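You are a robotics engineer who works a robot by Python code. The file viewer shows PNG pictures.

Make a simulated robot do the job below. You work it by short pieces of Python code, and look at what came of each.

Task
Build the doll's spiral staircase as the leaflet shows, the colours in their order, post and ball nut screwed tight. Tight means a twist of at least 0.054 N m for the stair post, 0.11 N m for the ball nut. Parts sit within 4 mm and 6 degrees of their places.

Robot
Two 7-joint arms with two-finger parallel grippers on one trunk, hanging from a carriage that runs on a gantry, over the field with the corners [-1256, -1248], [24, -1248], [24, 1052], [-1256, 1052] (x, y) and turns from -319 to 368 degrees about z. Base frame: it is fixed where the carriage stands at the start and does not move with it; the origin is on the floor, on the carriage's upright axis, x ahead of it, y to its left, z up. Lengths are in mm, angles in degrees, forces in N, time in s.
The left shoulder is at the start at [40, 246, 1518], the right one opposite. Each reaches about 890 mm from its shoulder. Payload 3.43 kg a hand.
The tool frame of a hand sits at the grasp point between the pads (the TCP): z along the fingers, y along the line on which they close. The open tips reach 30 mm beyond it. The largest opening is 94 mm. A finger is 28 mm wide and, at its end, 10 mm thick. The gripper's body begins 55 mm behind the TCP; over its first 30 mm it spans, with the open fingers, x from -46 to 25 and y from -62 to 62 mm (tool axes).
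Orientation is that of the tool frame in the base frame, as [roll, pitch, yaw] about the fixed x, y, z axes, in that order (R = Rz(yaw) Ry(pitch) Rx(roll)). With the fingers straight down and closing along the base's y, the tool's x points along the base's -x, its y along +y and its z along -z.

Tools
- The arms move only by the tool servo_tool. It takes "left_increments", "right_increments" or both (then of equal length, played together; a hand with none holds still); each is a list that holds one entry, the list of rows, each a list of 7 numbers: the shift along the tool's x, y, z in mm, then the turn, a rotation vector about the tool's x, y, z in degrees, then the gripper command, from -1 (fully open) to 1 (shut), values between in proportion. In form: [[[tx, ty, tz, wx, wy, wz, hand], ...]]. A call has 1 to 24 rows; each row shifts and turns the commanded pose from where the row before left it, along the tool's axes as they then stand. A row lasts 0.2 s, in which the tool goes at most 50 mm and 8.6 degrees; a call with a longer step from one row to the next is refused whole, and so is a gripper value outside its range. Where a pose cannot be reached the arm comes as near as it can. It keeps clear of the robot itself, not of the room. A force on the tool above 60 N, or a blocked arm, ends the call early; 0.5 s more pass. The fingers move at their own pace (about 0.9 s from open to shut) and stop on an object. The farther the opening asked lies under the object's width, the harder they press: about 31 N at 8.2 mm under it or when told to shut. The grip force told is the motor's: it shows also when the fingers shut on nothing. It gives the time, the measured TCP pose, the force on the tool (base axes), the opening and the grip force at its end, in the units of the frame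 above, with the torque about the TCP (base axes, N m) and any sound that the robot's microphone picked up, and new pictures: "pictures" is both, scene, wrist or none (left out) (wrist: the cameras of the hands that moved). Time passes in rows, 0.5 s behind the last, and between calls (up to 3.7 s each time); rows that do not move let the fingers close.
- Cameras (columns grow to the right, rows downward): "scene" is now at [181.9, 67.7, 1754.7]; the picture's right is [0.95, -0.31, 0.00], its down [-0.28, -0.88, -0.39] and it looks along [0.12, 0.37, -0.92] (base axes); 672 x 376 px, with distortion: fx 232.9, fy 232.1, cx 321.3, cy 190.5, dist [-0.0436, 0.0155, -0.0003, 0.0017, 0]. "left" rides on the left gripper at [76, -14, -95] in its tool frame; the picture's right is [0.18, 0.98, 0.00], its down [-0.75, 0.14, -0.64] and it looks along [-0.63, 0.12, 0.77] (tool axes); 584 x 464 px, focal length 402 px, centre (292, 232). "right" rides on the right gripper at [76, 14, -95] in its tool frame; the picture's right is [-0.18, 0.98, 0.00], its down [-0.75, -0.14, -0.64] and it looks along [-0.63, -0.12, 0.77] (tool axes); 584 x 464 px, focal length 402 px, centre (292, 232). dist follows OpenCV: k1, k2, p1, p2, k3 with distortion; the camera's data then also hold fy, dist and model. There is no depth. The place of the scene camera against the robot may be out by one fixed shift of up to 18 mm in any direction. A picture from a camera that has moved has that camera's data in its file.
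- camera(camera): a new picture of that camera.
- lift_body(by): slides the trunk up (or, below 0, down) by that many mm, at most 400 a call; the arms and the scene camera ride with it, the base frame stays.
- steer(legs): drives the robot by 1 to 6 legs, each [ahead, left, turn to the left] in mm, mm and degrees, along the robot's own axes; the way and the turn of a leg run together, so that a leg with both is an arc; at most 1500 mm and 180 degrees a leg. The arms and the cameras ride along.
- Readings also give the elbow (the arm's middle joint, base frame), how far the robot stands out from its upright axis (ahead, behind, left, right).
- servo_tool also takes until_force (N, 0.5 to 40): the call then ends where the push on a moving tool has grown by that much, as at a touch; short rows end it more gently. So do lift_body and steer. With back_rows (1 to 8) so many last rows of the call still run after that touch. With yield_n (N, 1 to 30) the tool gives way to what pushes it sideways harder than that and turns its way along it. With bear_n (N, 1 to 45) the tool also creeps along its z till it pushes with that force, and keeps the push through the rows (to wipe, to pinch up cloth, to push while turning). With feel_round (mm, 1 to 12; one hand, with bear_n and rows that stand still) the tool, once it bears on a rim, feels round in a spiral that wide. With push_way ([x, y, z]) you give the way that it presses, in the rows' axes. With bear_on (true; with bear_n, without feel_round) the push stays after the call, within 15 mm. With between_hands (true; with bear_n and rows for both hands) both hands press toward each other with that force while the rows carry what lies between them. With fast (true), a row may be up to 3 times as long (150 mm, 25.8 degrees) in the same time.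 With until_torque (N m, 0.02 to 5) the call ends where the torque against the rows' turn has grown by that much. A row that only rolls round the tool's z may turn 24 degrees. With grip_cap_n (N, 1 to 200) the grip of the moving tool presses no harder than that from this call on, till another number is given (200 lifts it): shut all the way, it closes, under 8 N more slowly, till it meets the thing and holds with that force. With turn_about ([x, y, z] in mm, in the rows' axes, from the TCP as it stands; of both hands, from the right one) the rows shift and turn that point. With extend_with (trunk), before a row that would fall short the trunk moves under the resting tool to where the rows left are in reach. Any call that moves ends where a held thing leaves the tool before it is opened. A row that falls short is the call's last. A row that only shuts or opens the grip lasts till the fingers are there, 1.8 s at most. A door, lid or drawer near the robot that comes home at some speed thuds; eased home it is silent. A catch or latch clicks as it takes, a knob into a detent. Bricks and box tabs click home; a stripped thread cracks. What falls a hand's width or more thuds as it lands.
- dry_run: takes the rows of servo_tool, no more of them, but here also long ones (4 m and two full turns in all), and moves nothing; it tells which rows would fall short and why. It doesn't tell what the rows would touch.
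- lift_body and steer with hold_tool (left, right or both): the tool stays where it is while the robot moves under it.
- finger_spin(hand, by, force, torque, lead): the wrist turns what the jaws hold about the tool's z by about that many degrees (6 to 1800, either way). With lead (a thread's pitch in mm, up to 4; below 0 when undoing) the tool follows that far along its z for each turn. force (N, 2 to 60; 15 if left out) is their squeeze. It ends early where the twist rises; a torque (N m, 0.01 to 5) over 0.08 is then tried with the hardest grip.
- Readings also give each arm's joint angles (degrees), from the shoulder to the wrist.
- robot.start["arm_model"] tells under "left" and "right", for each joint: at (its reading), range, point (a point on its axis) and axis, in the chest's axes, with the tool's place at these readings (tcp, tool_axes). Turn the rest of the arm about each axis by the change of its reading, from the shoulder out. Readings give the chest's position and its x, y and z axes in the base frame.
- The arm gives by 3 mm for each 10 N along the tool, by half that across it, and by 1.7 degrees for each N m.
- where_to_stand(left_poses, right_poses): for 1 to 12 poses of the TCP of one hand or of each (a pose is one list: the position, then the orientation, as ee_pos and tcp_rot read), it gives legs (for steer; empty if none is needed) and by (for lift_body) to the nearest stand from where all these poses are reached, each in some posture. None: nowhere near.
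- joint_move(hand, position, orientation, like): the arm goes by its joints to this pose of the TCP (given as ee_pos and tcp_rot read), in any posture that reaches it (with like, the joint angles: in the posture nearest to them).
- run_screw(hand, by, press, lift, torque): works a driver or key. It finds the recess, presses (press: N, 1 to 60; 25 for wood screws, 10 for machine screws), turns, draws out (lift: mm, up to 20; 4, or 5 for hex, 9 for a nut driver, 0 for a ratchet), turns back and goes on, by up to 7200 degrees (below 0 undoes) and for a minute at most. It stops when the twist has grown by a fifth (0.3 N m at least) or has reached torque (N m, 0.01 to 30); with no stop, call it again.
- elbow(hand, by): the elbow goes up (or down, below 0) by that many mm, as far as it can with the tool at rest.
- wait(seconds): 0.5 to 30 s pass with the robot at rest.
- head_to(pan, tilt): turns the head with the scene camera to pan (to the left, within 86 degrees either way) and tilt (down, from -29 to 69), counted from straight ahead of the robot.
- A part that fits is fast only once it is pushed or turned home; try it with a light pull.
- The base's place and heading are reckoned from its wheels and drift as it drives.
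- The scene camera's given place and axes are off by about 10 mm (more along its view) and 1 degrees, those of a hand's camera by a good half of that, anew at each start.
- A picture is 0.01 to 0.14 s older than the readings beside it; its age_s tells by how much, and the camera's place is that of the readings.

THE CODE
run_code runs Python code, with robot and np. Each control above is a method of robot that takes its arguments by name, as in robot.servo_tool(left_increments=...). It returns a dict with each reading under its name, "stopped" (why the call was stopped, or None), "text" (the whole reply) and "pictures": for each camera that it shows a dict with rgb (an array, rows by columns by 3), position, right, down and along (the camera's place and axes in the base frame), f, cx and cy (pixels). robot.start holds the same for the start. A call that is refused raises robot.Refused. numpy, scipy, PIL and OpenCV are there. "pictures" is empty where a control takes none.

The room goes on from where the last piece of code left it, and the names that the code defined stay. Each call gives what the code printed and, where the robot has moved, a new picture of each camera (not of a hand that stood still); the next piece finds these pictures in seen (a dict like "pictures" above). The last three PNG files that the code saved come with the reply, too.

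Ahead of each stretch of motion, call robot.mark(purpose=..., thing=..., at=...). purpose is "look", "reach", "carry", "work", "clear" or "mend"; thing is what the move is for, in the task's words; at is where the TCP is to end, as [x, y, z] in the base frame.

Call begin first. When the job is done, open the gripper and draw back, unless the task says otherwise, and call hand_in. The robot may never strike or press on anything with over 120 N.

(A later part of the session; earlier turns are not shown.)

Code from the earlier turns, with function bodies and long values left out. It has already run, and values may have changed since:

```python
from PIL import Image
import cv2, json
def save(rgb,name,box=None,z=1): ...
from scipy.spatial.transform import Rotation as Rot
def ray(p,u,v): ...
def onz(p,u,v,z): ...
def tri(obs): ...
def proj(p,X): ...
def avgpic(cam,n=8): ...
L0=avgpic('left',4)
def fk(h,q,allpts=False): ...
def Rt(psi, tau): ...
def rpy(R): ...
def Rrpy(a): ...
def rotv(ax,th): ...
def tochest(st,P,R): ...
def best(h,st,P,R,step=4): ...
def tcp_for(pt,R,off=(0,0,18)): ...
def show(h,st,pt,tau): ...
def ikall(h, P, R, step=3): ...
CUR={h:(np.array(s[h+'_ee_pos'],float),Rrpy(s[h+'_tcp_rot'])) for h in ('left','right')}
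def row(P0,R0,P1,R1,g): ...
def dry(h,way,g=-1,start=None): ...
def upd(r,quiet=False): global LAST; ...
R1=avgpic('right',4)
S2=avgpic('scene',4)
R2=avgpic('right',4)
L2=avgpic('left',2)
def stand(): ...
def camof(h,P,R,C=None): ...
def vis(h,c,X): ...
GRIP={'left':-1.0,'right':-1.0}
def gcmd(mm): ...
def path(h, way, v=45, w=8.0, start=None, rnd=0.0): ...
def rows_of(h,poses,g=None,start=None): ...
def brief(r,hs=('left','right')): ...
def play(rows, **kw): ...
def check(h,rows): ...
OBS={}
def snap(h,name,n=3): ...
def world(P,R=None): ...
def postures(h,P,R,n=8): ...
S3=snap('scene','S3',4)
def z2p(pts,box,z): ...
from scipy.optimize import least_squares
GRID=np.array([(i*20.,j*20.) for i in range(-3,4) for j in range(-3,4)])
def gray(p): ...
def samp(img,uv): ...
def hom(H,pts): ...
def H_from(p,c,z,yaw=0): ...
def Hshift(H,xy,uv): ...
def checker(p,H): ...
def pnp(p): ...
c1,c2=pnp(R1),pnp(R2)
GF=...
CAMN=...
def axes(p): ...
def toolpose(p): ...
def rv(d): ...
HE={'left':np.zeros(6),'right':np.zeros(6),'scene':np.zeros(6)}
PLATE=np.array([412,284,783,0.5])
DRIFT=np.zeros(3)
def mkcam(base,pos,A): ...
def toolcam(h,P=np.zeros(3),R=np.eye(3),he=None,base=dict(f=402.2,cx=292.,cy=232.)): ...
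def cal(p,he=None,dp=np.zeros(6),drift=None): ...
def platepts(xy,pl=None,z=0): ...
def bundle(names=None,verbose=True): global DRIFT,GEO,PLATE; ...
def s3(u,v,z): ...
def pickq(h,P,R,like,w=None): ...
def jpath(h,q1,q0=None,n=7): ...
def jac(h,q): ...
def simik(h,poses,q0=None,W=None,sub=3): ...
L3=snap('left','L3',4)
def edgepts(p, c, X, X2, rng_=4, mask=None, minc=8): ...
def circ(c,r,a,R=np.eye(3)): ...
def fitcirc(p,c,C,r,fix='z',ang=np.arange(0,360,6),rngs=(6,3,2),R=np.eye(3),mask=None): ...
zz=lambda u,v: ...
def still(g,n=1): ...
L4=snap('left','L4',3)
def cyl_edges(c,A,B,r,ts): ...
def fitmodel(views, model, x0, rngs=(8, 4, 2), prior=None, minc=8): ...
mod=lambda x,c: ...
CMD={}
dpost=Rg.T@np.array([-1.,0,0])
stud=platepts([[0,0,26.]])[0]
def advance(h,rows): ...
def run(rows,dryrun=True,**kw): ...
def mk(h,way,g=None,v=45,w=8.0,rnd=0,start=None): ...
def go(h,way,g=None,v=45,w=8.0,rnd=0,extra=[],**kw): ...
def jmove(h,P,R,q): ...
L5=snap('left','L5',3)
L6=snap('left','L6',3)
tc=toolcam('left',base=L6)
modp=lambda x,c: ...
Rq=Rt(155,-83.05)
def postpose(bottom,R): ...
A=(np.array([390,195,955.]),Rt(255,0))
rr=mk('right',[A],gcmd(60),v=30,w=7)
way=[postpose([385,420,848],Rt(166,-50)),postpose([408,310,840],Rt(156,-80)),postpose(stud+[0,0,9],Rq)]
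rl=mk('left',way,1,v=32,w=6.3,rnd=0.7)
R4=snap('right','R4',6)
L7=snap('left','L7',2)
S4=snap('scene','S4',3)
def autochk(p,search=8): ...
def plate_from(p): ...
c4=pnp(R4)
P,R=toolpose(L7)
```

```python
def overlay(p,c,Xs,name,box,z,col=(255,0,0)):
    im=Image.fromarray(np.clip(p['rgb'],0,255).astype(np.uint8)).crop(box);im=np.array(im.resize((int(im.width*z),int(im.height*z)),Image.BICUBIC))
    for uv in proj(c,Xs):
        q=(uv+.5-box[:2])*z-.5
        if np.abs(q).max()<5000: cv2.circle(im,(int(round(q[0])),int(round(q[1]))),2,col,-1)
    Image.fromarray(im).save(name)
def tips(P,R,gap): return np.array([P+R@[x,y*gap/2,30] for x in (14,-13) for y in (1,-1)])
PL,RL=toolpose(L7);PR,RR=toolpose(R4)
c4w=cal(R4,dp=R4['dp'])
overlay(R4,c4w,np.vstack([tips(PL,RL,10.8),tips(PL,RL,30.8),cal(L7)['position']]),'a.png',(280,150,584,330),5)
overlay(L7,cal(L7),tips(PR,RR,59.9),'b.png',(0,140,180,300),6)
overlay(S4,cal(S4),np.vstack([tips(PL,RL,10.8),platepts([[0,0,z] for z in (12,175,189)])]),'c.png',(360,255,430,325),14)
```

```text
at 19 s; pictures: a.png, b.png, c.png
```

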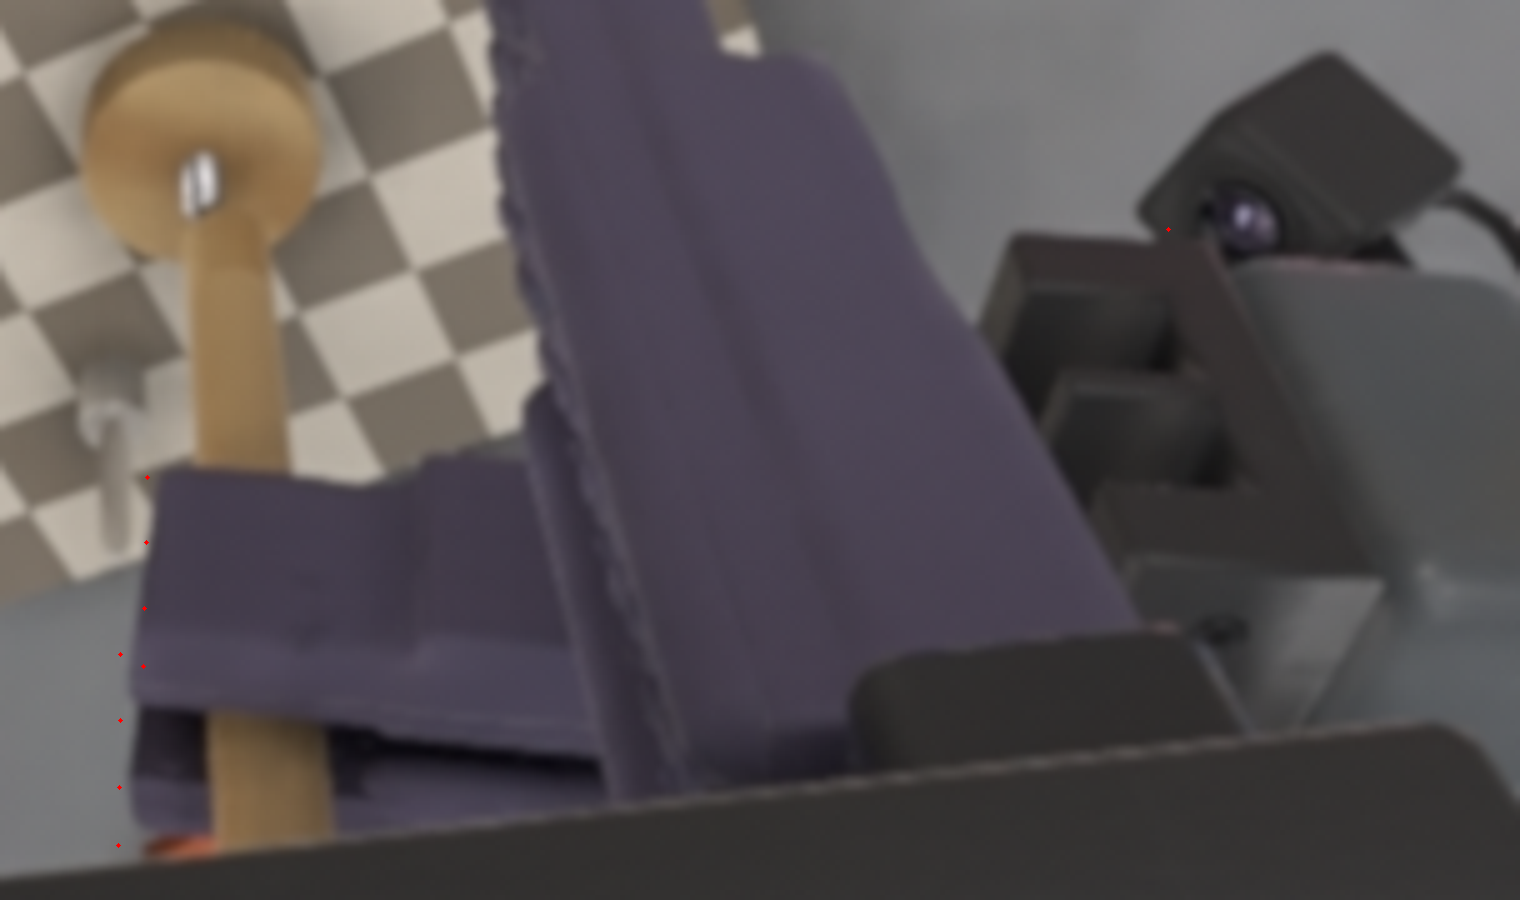

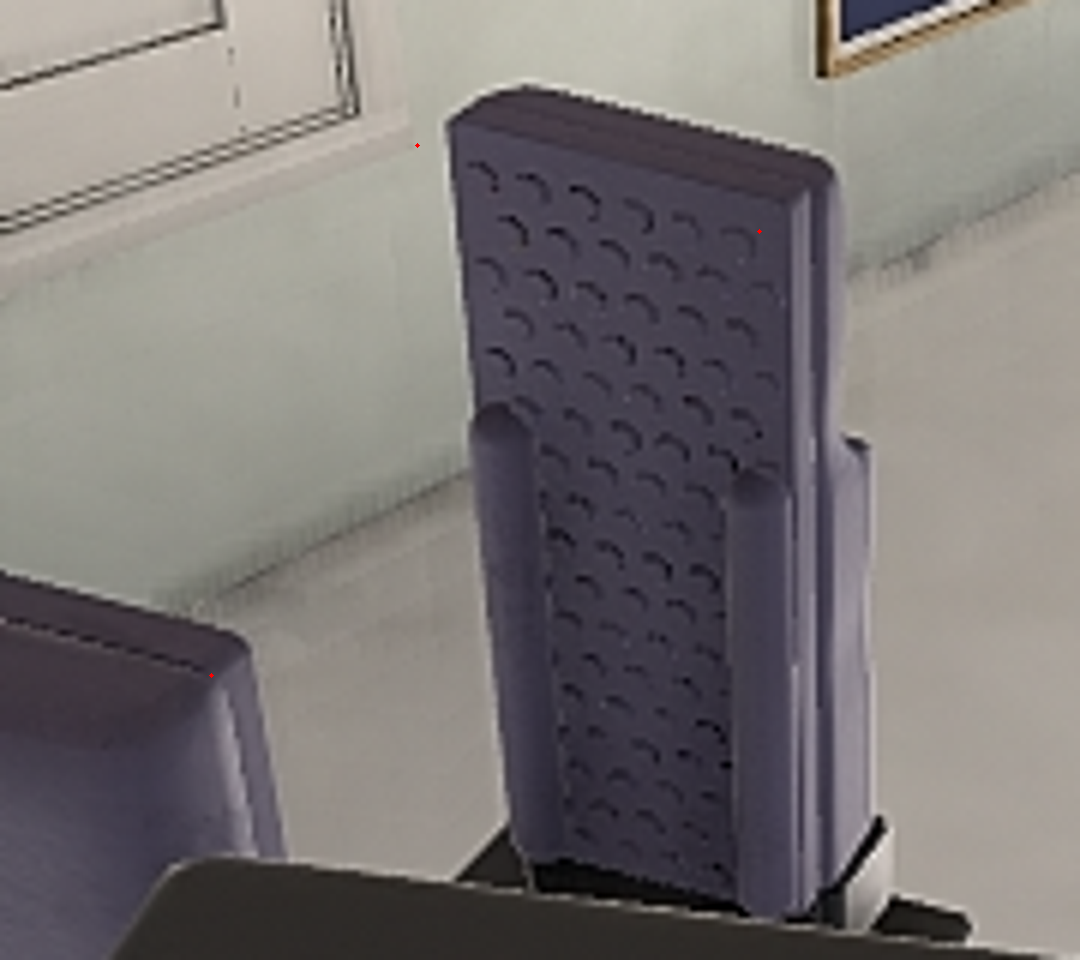

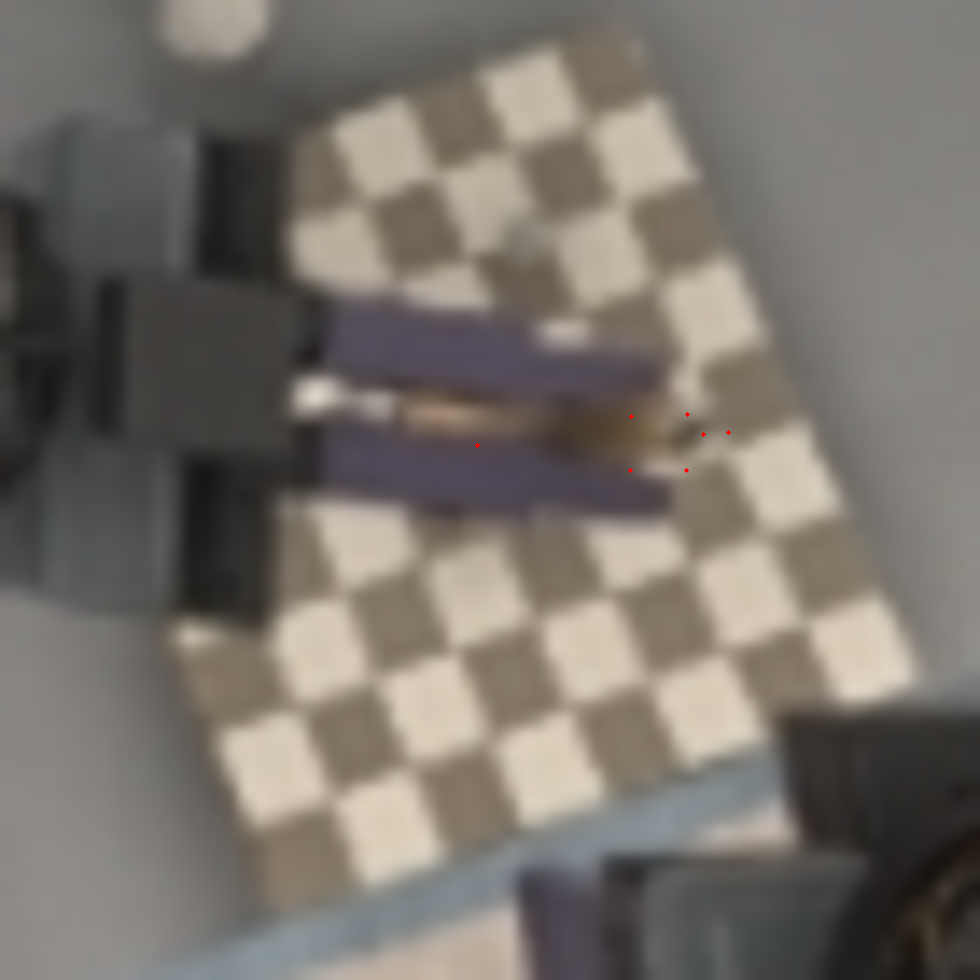

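```python
print(autochk(S4))
def centre(p,uv,z,r,rngs=(5,3,2)):
    c=cal(p);x,n,e=fitcirc(p,c,onz(c,*uv,z),r,rngs=rngs);return proj(c,x[:3])[0]
PTS={'ohub':{'x':np.array([435.2,458,783.]),'obs':{'L3':centre(L3,(65.5,104),783,16),'L6':centre(L6,(94.5,67),783,16),'R2':centre(R2,(543,68),783,16),'R1':centre(R1,(463.5,11),783,6)}},
     'ohole':{'x':np.array([486.8,465.4,771.]),'obs':{'L3':centre(L3,(105,187),771,3.2),'L4':centre(L4,(40.5,257.5),771,3.2),'L6':centre(L6,(134.5,146.5),771,3.2),'R2':centre(R2,(530.3,137),771,3,(3,2)),'R1':centre(R1,(462.7,66),771,3,(2,2))}},
     'crad1':{'x':np.array([388,545,785.]),'obs':{'L3':zz(666,82),'L4':zz(664,138)},'s':1.0},
     'stud':{'x':np.array([507,562,783.]),'obs':{'L3':zz(605,1012),'R1':z2p([750,297],(384,0),4)},'s':1.5}}
MUT=[('L7','R4',59.9,[((1,-1),z2p([448,124],(0,140),6),.7),((-1,-1),z2p([791,203],(0,140),6),.7),((-1,1),z2p([249,643],(0,140),6),1.5)]),
     ('R4','L7',10.8,[((-1,-1),z2p([131,697],(280,150),5),1.),((-1,1),z2p([131,775],(280,150),5),1.)])]
for sx,sy in ((1,-1),(-1,-1),(-1,1)): print(proj(cal(L7),PR+RR@[14*sx,30*sy,30]),proj(c4w,PL+RL@[14*sx,5.4*sy,30]))
print(MUT)
G0=np.array([25,20,-60,25,40,-60,13.5,-13.5,30]);GEO=G0.copy();SP=0.5
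def bundle(verbose=True):
    global PLATE,DRIFT,GEO
    chk=[n for n,p in OBS.items() if 'chk' in p and len(p['chk'][0])>=6 and p.get('use',True)]
    names=list(dict.fromkeys(chk+[n for v in PTS.values() for n in v['obs']]+[n for m in MUT for n in m[:2]]));pk=list(PTS)
    eps=sorted({OBS[n].get('pe',0) for n in chk});o1=30;o2=o1+4*len(eps);o3=o2+3*len(pk)
    for n in names:
        if OBS[n]['hand']!='scene': cal(OBS[n])
    def res(x,split=False):
        he={'left':x[0:6],'right':x[6:12],'scene':x[12:18]};dr=x[18:21];G=x[21:30];out={}
        out['prior']=np.r_[he['left']/[3,3,3,.4,.4,.4],he['right']/[3,3,3,.4,.4,.4],he['scene']/[10,10,15,1,1,1],dr/[4,4,.3],(G-G0)/[1,20,20,1,20,20,1,1,1],(G[6]+G[7])/0.5]
        for h in ('left','right'):
            c=toolcam(h,he=he);g=GF[h]['gap']/2
            out['scr'+h]=(proj(c,[[G[3],-G[4],G[5]],[G[0],-G[1],G[2]],[G[0],G[1],G[2]],[G[3],G[4],G[5]]])-GF[h]['scr']).ravel()/0.7
            out['tip'+h]=(proj(c,[[G[6],-g,G[8]],[G[7],-g,G[8]],[G[6],g,G[8]],[G[7],g,G[8]]])-GF[h]['tip']).ravel()/np.array([1,2,1,3,1,2,1,3])
        for i,(h,X,uv,sg) in enumerate(HELD): out['held%d'%i]=(proj(toolcam(h,he=he),X)[0]-uv)/sg
        dp={n:x[o3+6*i:o3+6+6*i] for i,n in enumerate(names)};cs_={n:cal(OBS[n],he,dp[n],dr) for n in names}
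        for n in names: out['dp'+n]=dp[n]/[SP,SP,SP,.06,.06,.06]
        for n in chk:
            ids,uv=OBS[n]['chk'];k=o1+4*eps.index(OBS[n].get('pe',0));out['chk'+n]=(proj(cs_[n],platepts(GRID[ids],x[k:k+4]))-uv).ravel()/0.2
        for i,k in enumerate(pk): out['pt'+k]=np.concatenate([proj(cs_[n],x[o2+3*i:o2+3*i+3])[0]-uv for n,uv in PTS[k]['obs'].items()])/PTS[k].get('s',.3)
        for a,b,gap,ob in MUT:
            P,R=OBS[b]['tp'];P=P+dp[b][:3];R=rv(dp[b][3:])@R
            out['mut'+a]=np.concatenate([(proj(cs_[a],P+R@[G[6] if sx>0 else G[7],sy*gap/2,G[8]])[0]-uv)/sg for (sx,sy),uv,sg in ob])
        return out if split else np.concatenate(list(out.values()))
    x0=np.r_[HE['left'],HE['right'],HE['scene'],DRIFT,GEO,np.tile(PLATE,len(eps)),np.concatenate([PTS[k]['x'] for k in pk]),np.concatenate([OBS[n].get('dp',np.zeros(6)) for n in names])]
    o=least_squares(res,x0,method='lm');x=o.x;sd=np.sqrt(np.diag(np.linalg.inv(o.jac.T@o.jac)))
    HE.update(left=x[0:6],right=x[6:12],scene=x[12:18]);PLATE=x[o2-4:o2];DRIFT=x[18:21];GEO=x[21:30]
    for i,k in enumerate(pk): PTS[k]['x']=x[o2+3*i:o2+3*i+3]
    for i,n in enumerate(names): OBS[n]['dp']=x[o3+6*i:o3+6+6*i]
    print('cost',2*o.cost,len(o.fun));print('L',x[:6],sd[:6]);print('R',x[6:12],sd[6:12]);print('plate',x[o1:o2].reshape(-1,4),sd[o2-4:o2],'geo',GEO)
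    if verbose:
        print({k:v['x'] for k,v in PTS.items()})
        for k,v in res(x,True).items():
            if not k.startswith('chk'): print(' ',k,np.round(v,1))
HELD=[('left',np.array([30,0,24.5]),proj(tc,[30,0.47,24.5])[0],np.array([.4,8]))]
bundle()
```

```text
(22, np.float64(0.10417638241390066))
[[ 69.14 163.67]] [[308.72 257.95]]
[[128.28 178.52]] [[303.29 295.04]]
[[ 37.58 252.95]] [[303.12 308.4 ]]
[('L7', 'R4', 59.9, [((1, -1), array([ 74.25, 160.25]), 0.7), ((-1, -1), array([131.42, 173.42]), 0.7), ((-1, 1), array([ 41.08, 246.75]), 1.5)]), ('R4', 'L7', 10.8, [((-1, -1), array([305.8, 289. ]), 1.0), ((-1, 1), array([305.8, 304.6]), 1.0)])]
cost 160.9399560104536 543
L [ 0.12 -1.54 -0.62  0.1  -0.56 -0.38] [0.39 0.3  0.58 0.09 0.16 0.14]
R [-2.28  1.59  2.23  0.67  0.22  0.16] [0.33 0.22 0.55 0.05 0.06 0.11]
plate [[412.48 283.08 782.82   0.78]] [0.31 0.31 0.59 0.11] geo [ 24.3   21.17 -62.97  24.26  38.64 -62.97  13.56 -13.38  29.33]
{'ohub': array([435.14, 457.8 , 785.76]), 'ohole': array([486.14, 465.11, 774.  ]), 'crad1': array([383.49, 548.97, 788.34]), 'stud': array([506.67, 561.18, 786.93])}
  prior [ 0.  -0.5 -0.2  0.2 -1.4 -1.  -0.8  0.5  0.7  1.7  0.5  0.4 -0.1 -1.1 -1.3  0.3 -1.5  0.1  0.2  0.3 -0.1 -0.7  0.1 -0.1 -0.7 -0.1 -0.1  0.1  0.1 -0.7  0.4]
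  scrleft [-0.  -0.6  0.  -0.2  0.3  0.2 -0.1  0.5]
  tipleft [ 1.   0.1  1.2 -1.1  1.1 -0.1  0.1 -0. ]
  scrright [-0.1  0.6  0.2 -0.4 -0.1  0.3 -0.2 -0.4]
  tipright [ 1.4 -0.   1.  -0.  -0.8 -0.2 -0.8 -0.3]
  held0 [-1.4 -0.3]
  dpS3 [ 0.1 -0.1  0.  -0.1 -0.1 -0.2]
  dpS0 [-0.2 -0.1 -0.  -0.2  0.4  0.1]
  dpR0 [ 0.2  0.1  0.2  0.1 -0.1 -0.2]
  dpR1 [-0.5 -0.4 -1.4 -0.3  0.5 -0.3]
  dpR2 [-0.2  2.2  0.9  0.9 -0.1 -0.3]
  dpR4 [ 1.8 -1.1  0.3 -0.1 -0.9  0.5]
  dpS4 [ 0.1  0.2  0.1  0.3 -0.2  0.1]
  dpL3 [ 0.5 -1.   0.6 -0.3 -0.1 -0.2]
  dpL6 [-2.1 -0.5 -1.   0.1  0.4 -0.4]
  dpL4 [ 1.3  1.7 -0.   0.1 -0.1  0.5]
  dpL7 [-1.  -1.1  0.4 -0.2 -0.1 -0.3]
  ptohub [ 0.2  0.3 -0.2 -0.5  0.4  0.6 -0.5 -0.2]
  ptohole [-0.7 -0.2  0.4  0.3  0.2 -0.   0.1  0.1 -0.4 -0.5]
  ptcrad1 [ 0.2  0.  -0.1 -0. ]
  ptstud [-0. -0.  0.  0.]
  mutL7 [ 0.2 -0.2 -1.1  1.4  0.6 -0.3]
  mutR4 [ 0.3  1.8  0.  -0.3]
at 19 s; pictures: none, as the robot has not moved
```

```python
def adj(p):
    cal(p);P,R=p['tp'];d=p.get('dp',np.zeros(6));return P+d[:3],rv(d[3:])@R
def cadj(p): return cal(p,dp=p.get('dp',np.zeros(6)))
PL,RL=adj(L7);print(PL,CMD['left'][0],np.degrees(Rot.from_matrix(RL@CMD['left'][1].T).as_rotvec()))
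x,n,e=fitmodel([(R4,cadj(R4),None)],lambda x,c:cyl_edges(c,PL+RL@[66,0,x[0]],PL+RL@[-25,0,x[1]],x[2],np.r_[np.linspace(0,.42,25),np.linspace(.93,1.0,6)]),[26,15,6],rngs=(4,2))
print(x,n,e);A_=PL+RL@[66,0,x[0]];B_=PL+RL@[-25,0,x[1]];print(A_-PLATE[:3],B_-PLATE[:3])
dd=(A_-B_)/np.linalg.norm(A_-B_)
P5,R5=adj(L5);print('ends from grasp',P5,tri([(cal(L0),*z2p([392,533],(0,0),4)),(cadj(S3),*z2p([541,206],(240,175),5))]),onz(cal(L0),*z2p([392,533],(0,0),4),786.7),tri([(cadj(L3),*zz(623,930)),(cadj(R1),*z2p([769,232],(384,0),4))]))
bot=A_+dd*12
overlay(R4,cadj(R4),np.vstack([circ(bot,6,np.arange(0,360,30)),platepts([[0,0,z] for z in (12,20,22,24,26)])]),'a.png',(290,150,350,230),14)
overlay(S4,cadj(S4),np.vstack([tips(PL,RL,10.8),[bot-dd*t for t in (0,139,153)]]),'c.png',(360,255,430,325),14)
print(bot-PLATE[:3])
```

```text
[395.18 290.51 896.36] [394.24 291.44 897.19] [-0.33 -0.05 -0.16]
[24.11 13.34  5.78] [53] 0.2
[-2.81  0.25 45.16] [ -2.6    0.65 136.79]
ends from grasp [433.37 560.17 803.19] (array([352.35, 561.01, 788.18]), [1.1, 1.1]) [354.29 560.79 786.7 ] (array([491.81, 561.69, 786.29]), [0.4, 0.4])
[-2.84  0.2  33.16]
at 19 s; pictures: a.png, c.png
```

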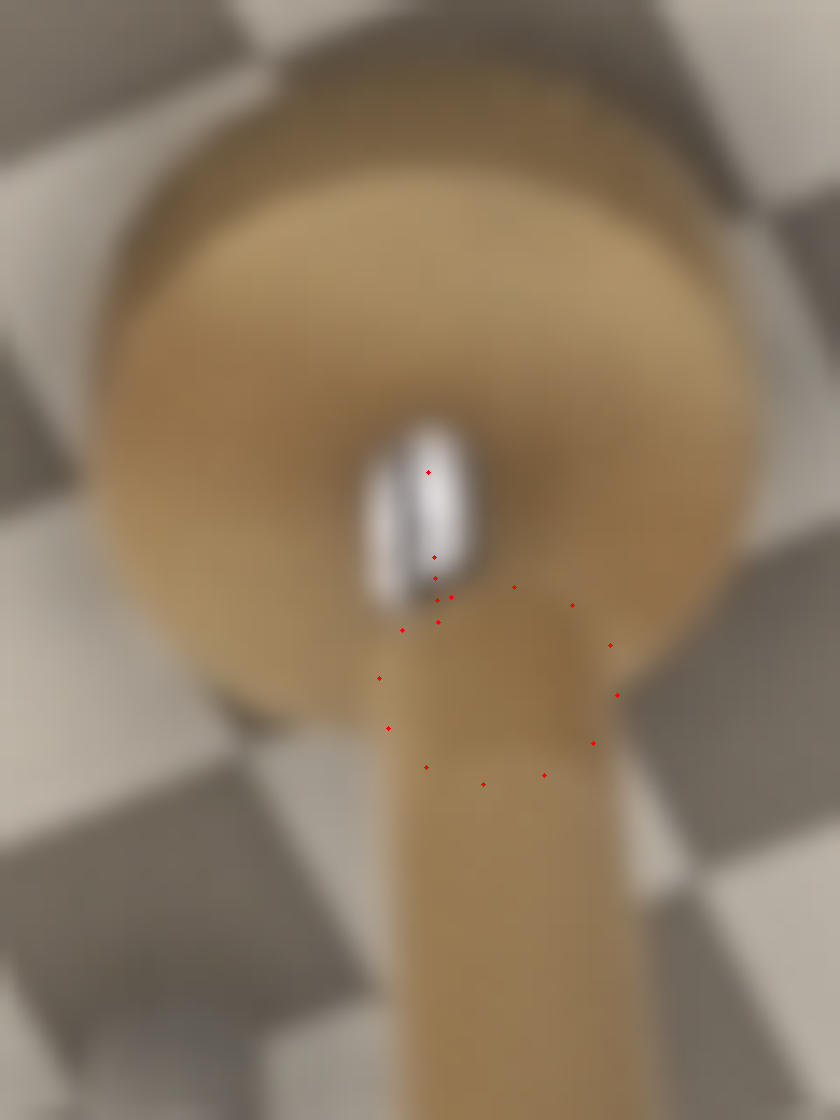

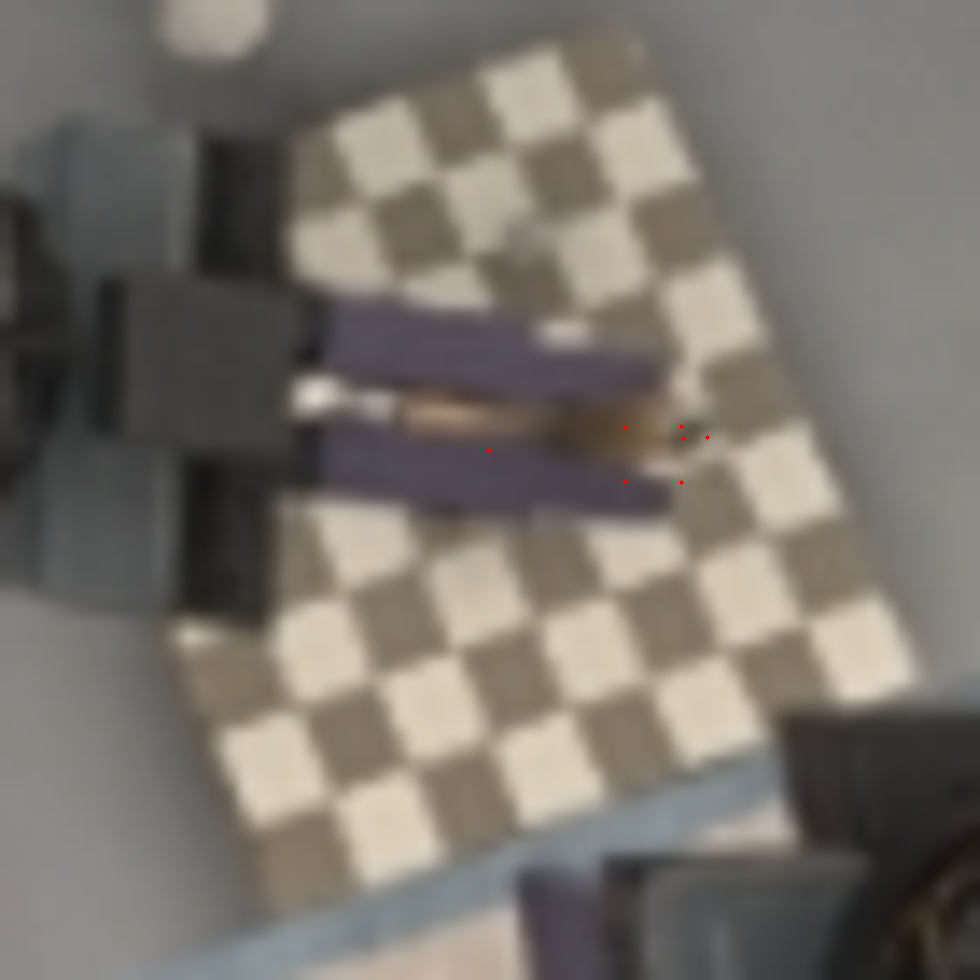

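```python
overlay(S4,cadj(S4),np.vstack([platepts(GRID),tips(PL,RL,10.8),tips(PL,RL,30.8),tips(*adj(R4),59.9),[PL+RL@[-46,y,-55] for y in (-62,0,62)]]),'c.png',(350,255,440,345),12)
print(cadj(S4)['position'],cadj(S3)['position'],platepts([pnp(S3)['position']]),platepts([pnp(S4)['position']]))
overlay(S2,cal(S2),np.vstack([tips(*adj(L2),93.7),tips(*adj(R2),93.7)]),'b.png',(250,80,450,300),5)
```

```text
[ 200.42  339.61 1626.53] [ 200.51  339.68 1626.42] [[ 205.11  339.77 1628.19]] [[ 218.86  349.25 1632.37]]
at 19 s; pictures: c.png, b.png
```

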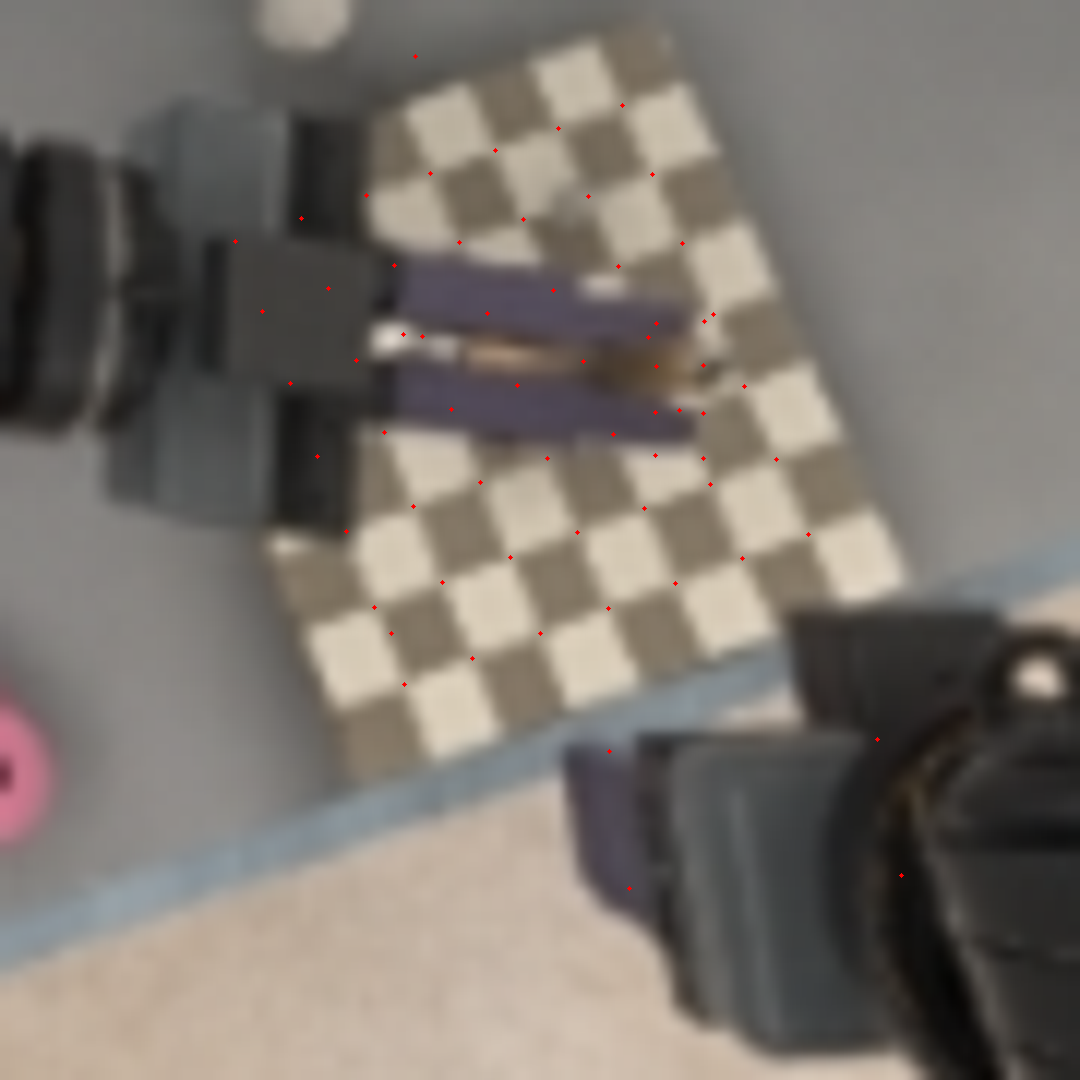

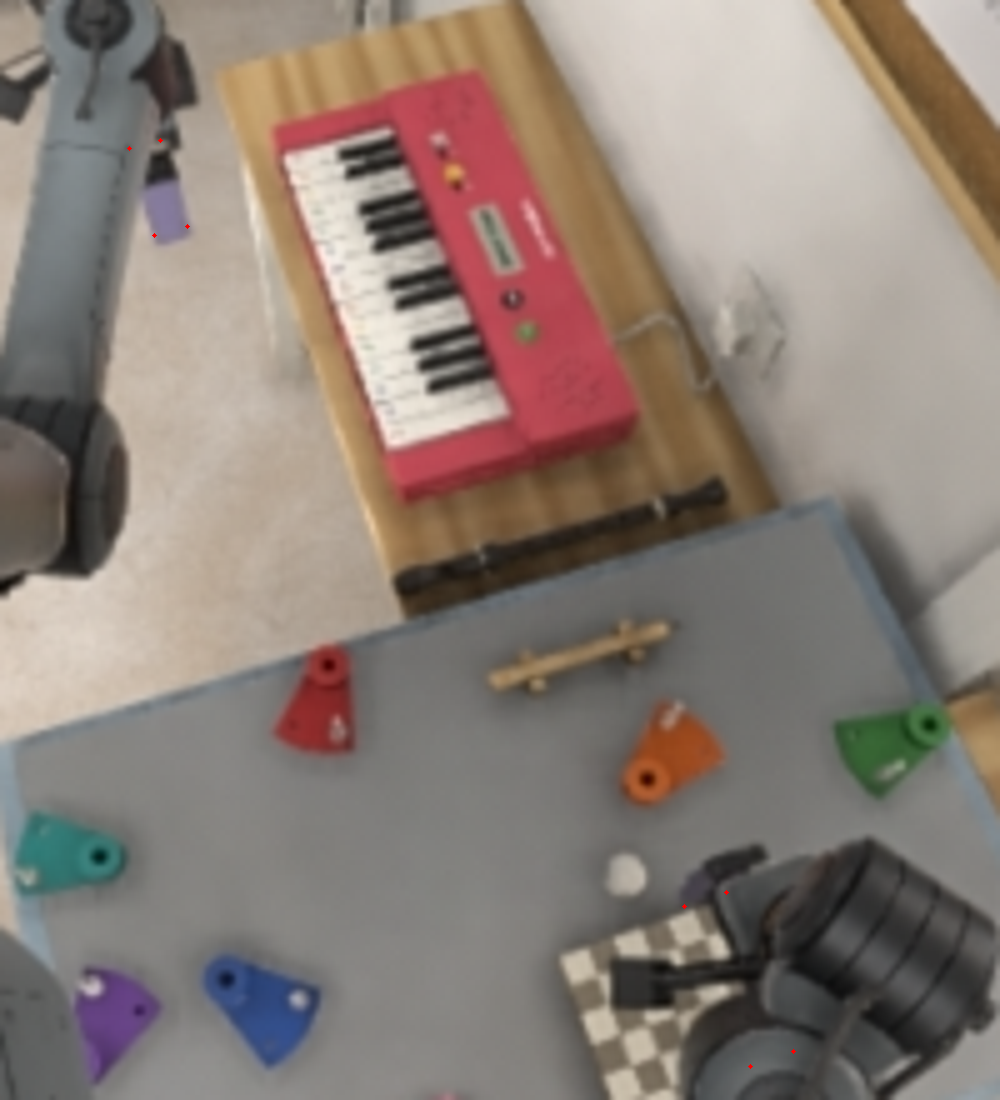

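```python
def resync(h,p=None):
    CMD[h]=toolpose(p) if p is not None else CUR[h]
def shift(h,d,n=1,g=None,R=None):
    R=CMD[h][1] if R is None else R
    return [[*map(float,R.T@np.array(d,float)/n),0,0,0,float(GRIP[h] if g is None else g)]]*n
POSTIN=(RL.T@(bot-PL),RL.T@dd)
r=run({'left':shift('left',[2.8,-0.3,-3.5])+shift('left',[0,0,-12],12)},until_force=3)
R5=snap('right','R5',5);L8=snap('left','L8',2);print(autochk(R5))
P,R=toolpose(L8);print(P+R@POSTIN[0]-PLATE[:3])
c5=pnp(R5)
print(fitmodel([(R5,c5,None)],lambda x,c:cyl_edges(c,np.array([x[0],0,42.]),np.array([x[1],0,135.]),x[2],np.r_[np.linspace(0,.35,25),np.linspace(.9,1.0,8)]),[0,0,6],rngs=(4,2)))
overlay(R5,c5,np.vstack([circ([0,0,22],6,np.arange(0,360,30)),[[0,0,12]]]),'a.png',(290,150,350,230),14)
```

```text
t 20.6 stopped: stopped in row 8 (left hand): the force on the tool changed by as much as was asked; the commanded pose now lies on the row's line, as far along as the tool got chest [19.0, 268.9, 1367.6]
  left [397.5, 293.5, 890.2] [-177.3, 83.3, 157.4] F [0.1, 0.5, 1.0] T [0.0, 0.0, -0.02] gap 10.8 31.2 q [-29.6, -2.8, -16.8, 98.0, -10.9, 10.6, -13.9] el [-84.2, 485.0, 1056.8]
  > left joints allow a turn about the tool's z of: [200.0, -30.0]
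  > stopped in row 8 (left hand): the force on the tool changed by as much as was asked; the commanded pose now lies on the row's line, as far along as the tool got
  err left [0.46 2.36 8.51] [-0.39 -0.1  -0.28]
(27, np.float64(0.05788470828132506))
[-0.52  2.74 27.1 ]
(array([-0.36, -0.72,  6.08]), [63], 0.36)
at 21 s; pictures: scene, left, a.png
```

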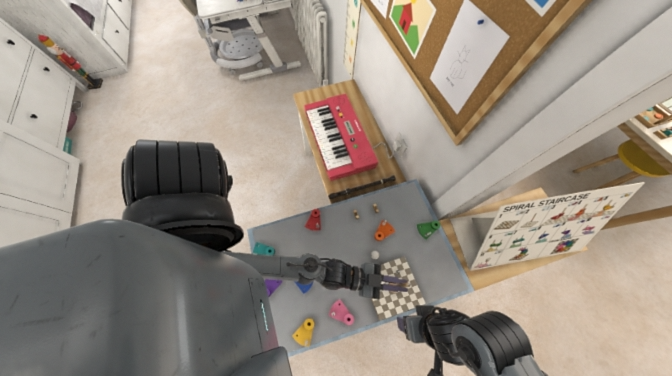

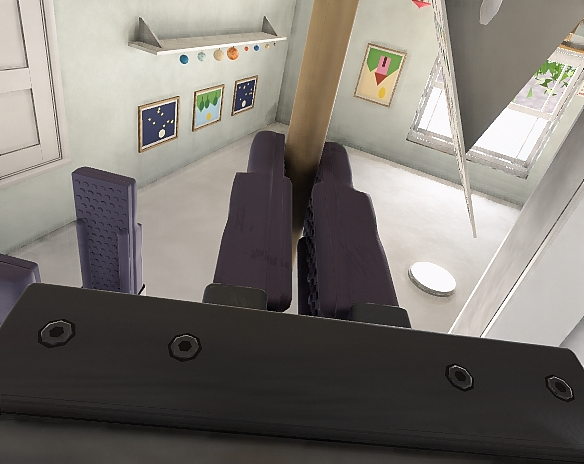

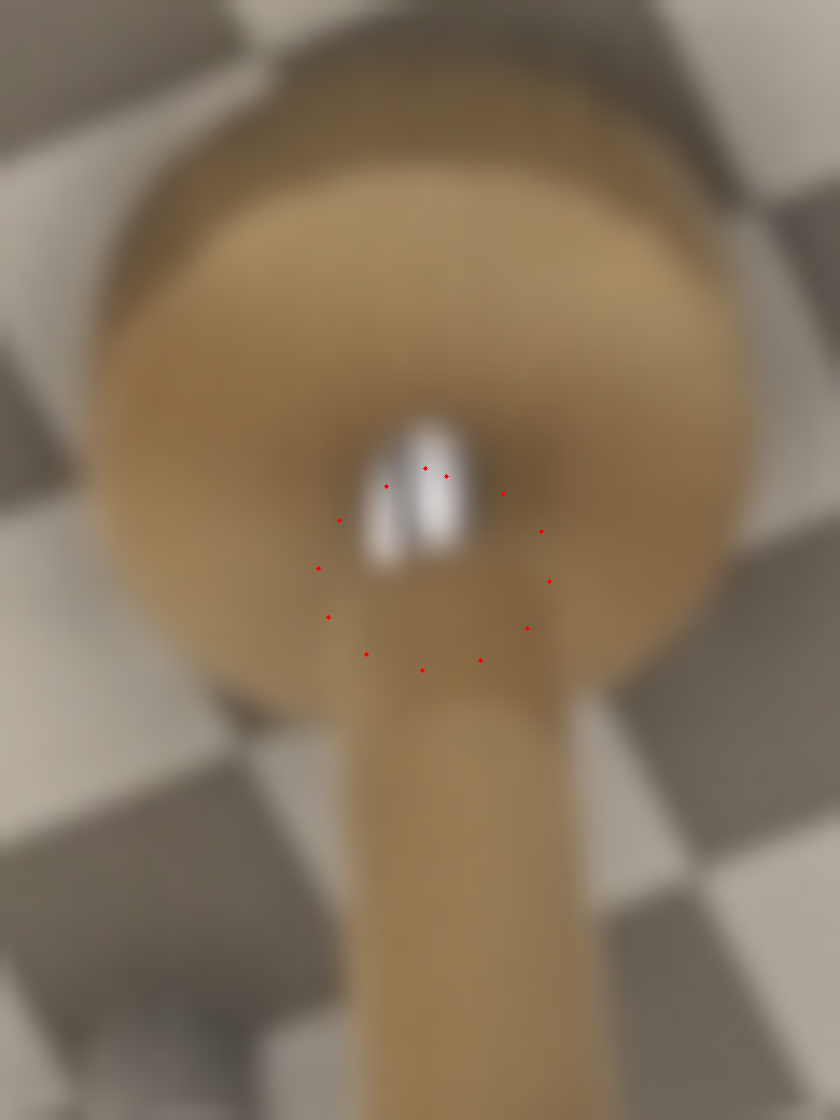

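```python
Rz=rv([0,0,0.452])
for n in ('L7','L8'):
    p=OBS[n];t,M=CAMN['left'];Rm=axes(p)@M.T;Pf,Rf=fk('left',p['q']);print(n,p['tool'][0],p['position']-Rm@t,Rz@Pf+[19,268.5,1368.2])
print(R4['position'],R5['position'],c4['position'],c5['position'])
def track(pa,pb,pts,guess=None,win=15):
    a=np.clip(gray(pa),0,255).astype(np.uint8);b=np.clip(gray(pb)*gray(pa).mean()/gray(pb).mean(),0,255).astype(np.uint8)
    p0=np.float32(pts).reshape(-1,1,2);g=p0+np.float32(guess if guess is not None else 0)
    p1,st,er=cv2.calcOpticalFlowPyrLK(a,b,p0,g.copy(),winSize=(win,win),maxLevel=1,flags=cv2.OPTFLOW_USE_INITIAL_FLOW,criteria=(3,50,1e-3));return p1[:,0].astype(float)
far=np.array([[138,108],[176,98],[367,46],[403,56],[262,18],[137,18],[234,81],[387,107],[352,97],[430,279],[60,160]],float)
near=np.array([m[1] for m in MUT[0][3]])
f1=track(L7,L8,far);n1=track(L7,L8,near,[-3,12]);print(f1-far,n1-near)
save(L8['rgb'],'b.png',(0,140,180,300),6)
pts=np.array([[305.8,289],[312,243.5],[366,241.5],[482,197],[545,160.5],[556,265.5]]);print(track(R4,R5,pts,[-4,-6],11)-pts)
print((R5['chk'][1].mean(0)-R4['chk'][1].mean(0)))
S5=snap('scene','S5',10);save(S5['rgb'],'c.png',(360,255,430,325),14)
```

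```text
L7 [394.6 291.6 895.8] [396.73 290.56 896.57] [394.89 291.94 896.7 ]
L8 [397.5 293.5 890.2] [397.44 292.89 890.34] [396.58 292.96 890.06]
[ 358.3  126.4 1049. ] [ 358.7  126.6 1049.1] [ -57.6  -154.11  264.46] [ -57.08 -154.12  264.72]
[[ 2.1  -0.36]
 [ 2.19 -0.46]
 [ 2.33 -0.86]
 [ 2.5  -0.77]
 [ 2.23 -0.83]
 [ 1.91 -0.13]
 [ 2.22 -0.63]
 [ 2.53 -0.71]
 [ 2.32 -0.7 ]
 [-1.46 -1.87]
 [ 2.49 -0.38]] [[-2.86 12.46]
 [-3.64 12.  ]
 [-3.98 17.1 ]]
[[ -2.62  -7.07]
 [ -0.98  -4.46]
 [ -4.23  -5.2 ]
 [ -8.85  -5.07]
 [ -9.55  -2.76]
 [-12.91  -8.58]]
[-0.24 -0.2 ]
at 21 s; pictures: b.png, c.png
```

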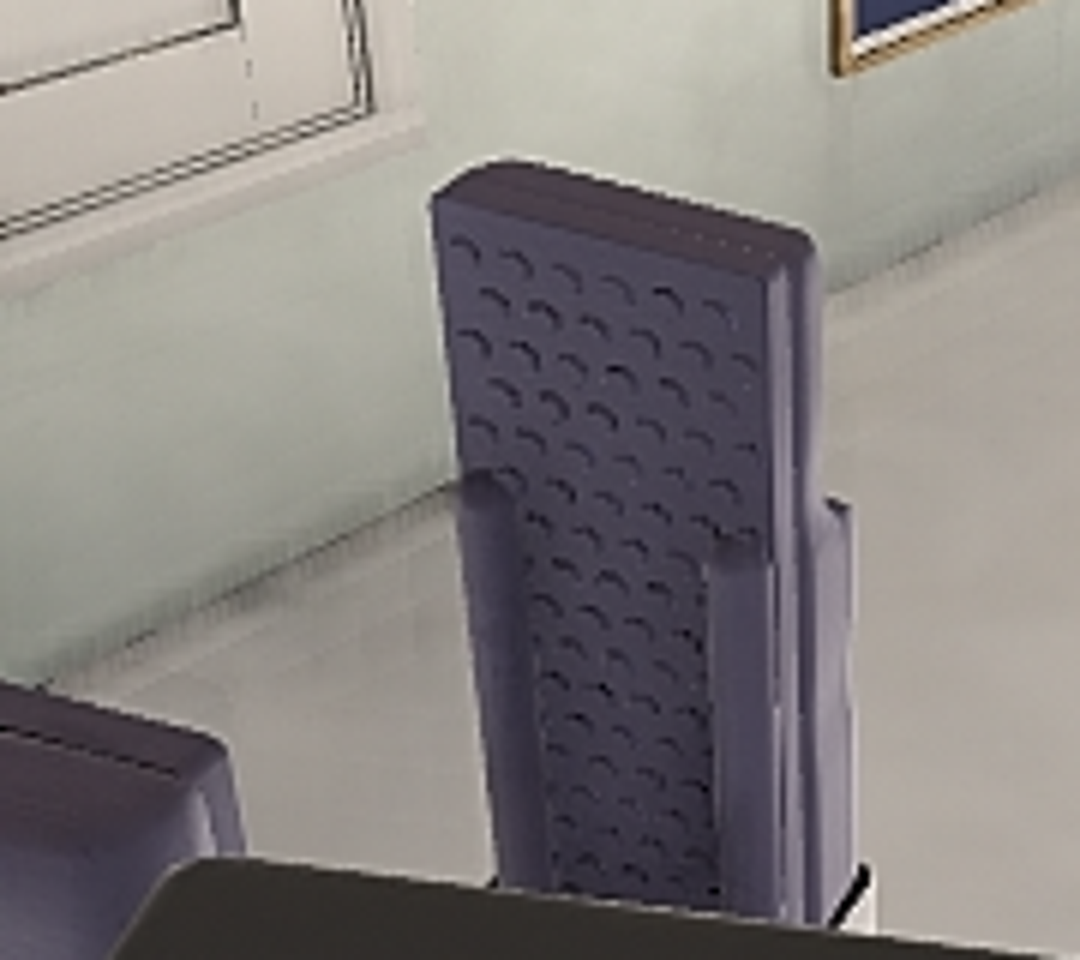

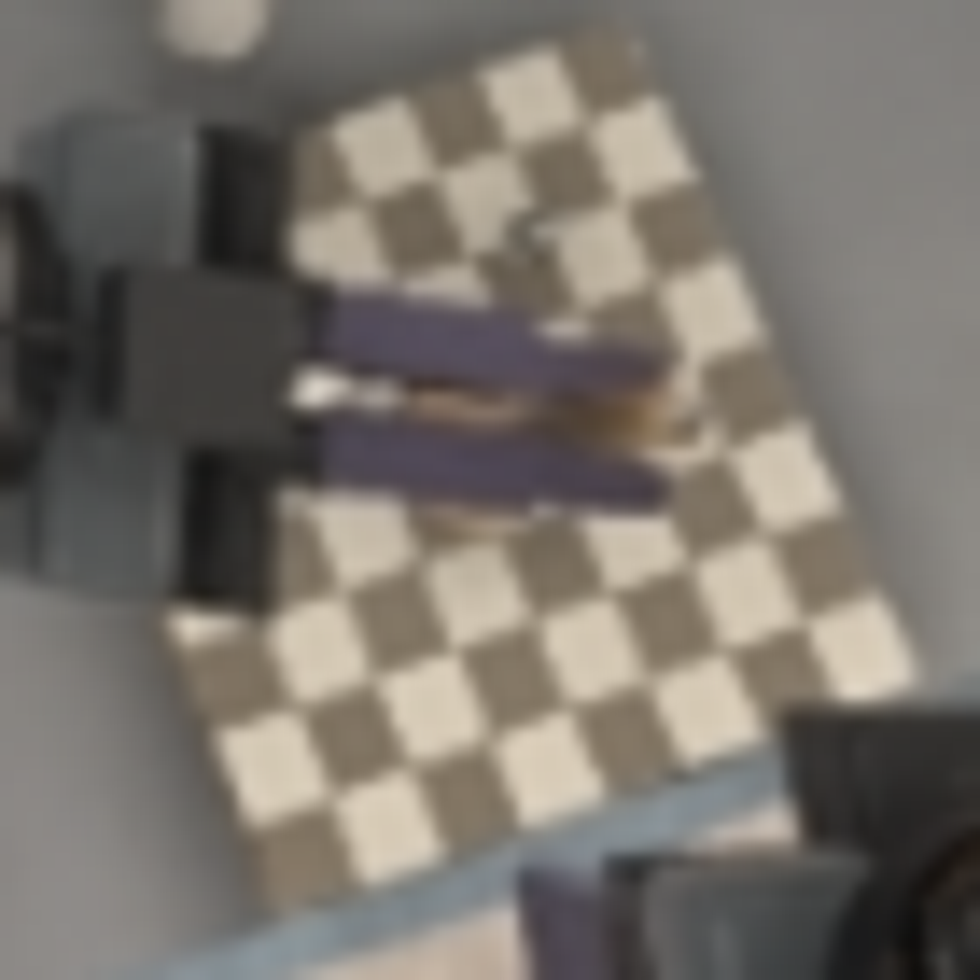

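```python
CMD['left']=(np.array([397.0,291.1,890.2]),CMD['left'][1])
def postlook(tag):
    p=snap('right','R'+tag,5);l=snap('left','L'+tag,2);autochk(p);c=pnp(p)
    P,R=toolpose(l);print('bottom by readings',P+R@POSTIN[0]-PLATE[:3],'plate',plate_from(p))
    print(fitmodel([(p,c,None)],lambda x,c:cyl_edges(c,np.array([x[0],0,42.]),np.array([x[1],0,135.]),x[2],np.r_[np.linspace(0,.3,25),np.linspace(.9,1.0,8)]),[0,0,6],rngs=(4,2)))
    print('in hand',fitmodel([(l,tc,None)],modp,[0,0,6]))
    overlay(p,c,np.vstack([circ([0,0,(P+R@POSTIN[0])[2]-PLATE[2]],6,np.arange(0,360,30)),[[0,0,12]]]),'a.png',(290,150,350,230),14)
r=run({'left':shift('left',[0,-0.8,0.8])+shift('left',[-0.2,-1.2,0])+shift('left',[0,0,-8],10)},until_force=4)
postlook('9')
```

```text
t 23.4 stopped: None chest [19.0, 268.9, 1367.7]
  left [395.8, 290.4, 883.2] [-177.5, 83.2, 157.3] F [0.6, 0.5, -0.6] T [0.02, 0.04, 0.0] gap 10.8 31.0 q [-29.1, -3.0, -17.0, 96.4, -10.7, 11.7, -14.1] el [-80.0, 485.1, 1059.0]
  > left joints allow a turn about the tool's z of: [200.0, -30.0]
  err left [-1.   1.3  0.2] [-0.33 -0.02 -0.18]
bottom by readings [-1.92 -0.43 19.74] plate (array([411.44, 283.72, 782.38]), array([-0.09,  0.04,  0.81]), np.float64(0.06))
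(array([ 0.07, -0.75,  6.1 ]), [52], 0.31)
in hand (array([0.29, 0.47, 5.79]), [59], 0.07)
at 23 s; pictures: scene, left, a.png
```

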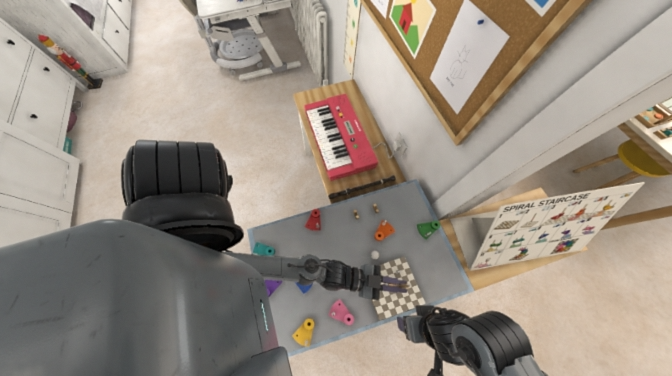

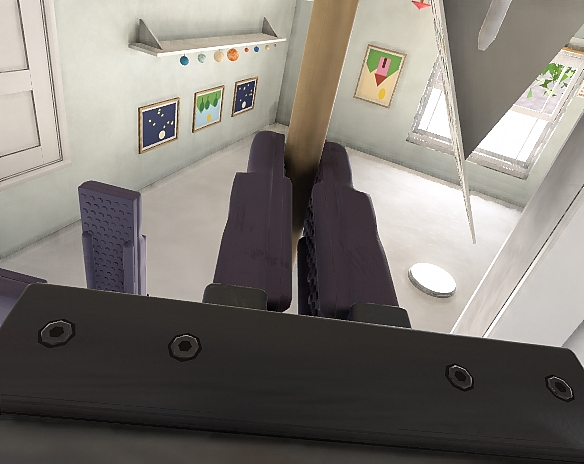

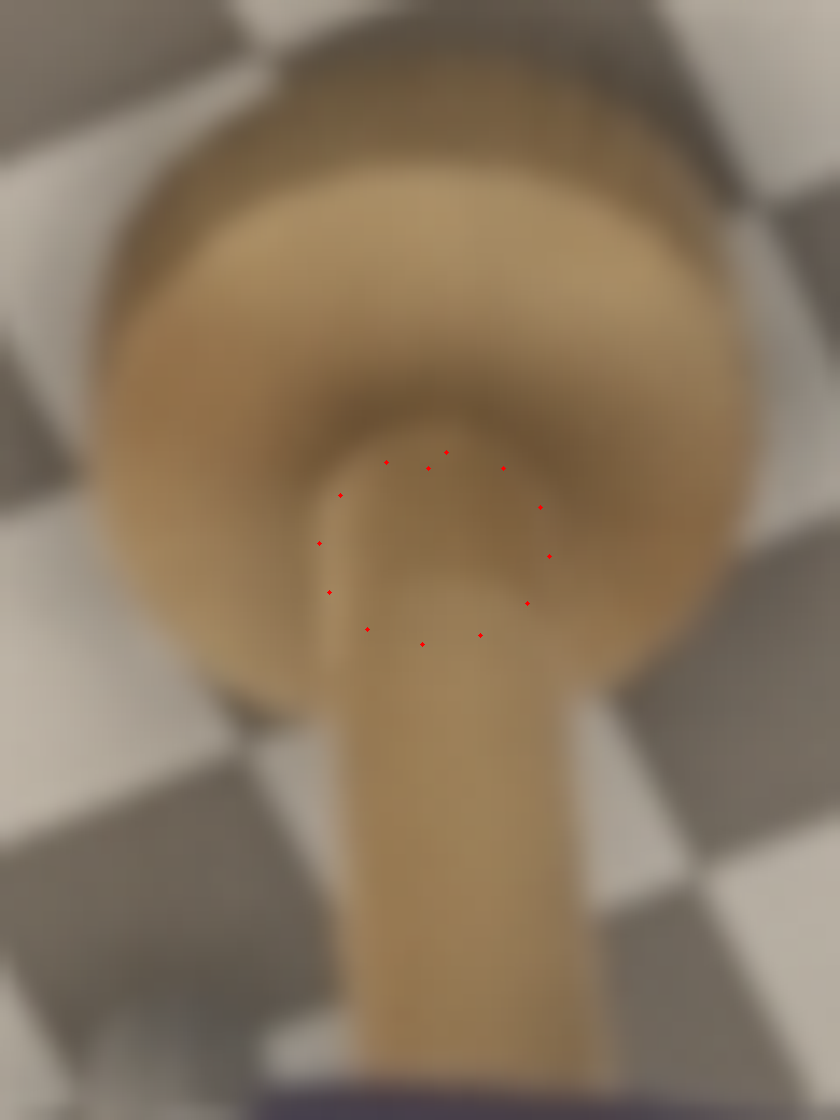

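```python
r=run({'left':shift('left',[0,0,-9],11)},until_force=3)
postlook('10')
```

```text
t 24.7 stopped: stopped in row 4 (left hand): the force on the tool changed by as much as was asked; the commanded pose now lies on the row's line, as far along as the tool got chest [18.9, 268.7, 1367.7]
  left [396.5, 288.7, 881.7] [-179.2, 83.0, 155.6] F [-0.2, -1.8, 1.1] T [0.02, 0.01, -0.04] gap 10.8 30.9 q [-28.9, -2.9, -17.0, 96.2, -10.7, 11.6, -14.2] el [-81.9, 485.1, 1056.2]
  > left joints allow a turn about the tool's z of: [200.0, -30.0]
  > stopped in row 4 (left hand): the force on the tool changed by as much as was asked; the commanded pose now lies on the row's line, as far along as the tool got
  err left [-0.3 -0.4  7.7] [-0.07  0.09 -0.19]
bottom by readings [-1.84 -1.02 17.67] plate (array([411.14, 283.82, 782.37]), array([-0.06,  0.09,  0.78]), np.float64(0.068))
(array([ 0.51, -0.09,  6.13]), [45], 0.12)
in hand (array([0.33, 0.54, 5.78]), [59], 0.11)
at 25 s; pictures: scene, a.png
```

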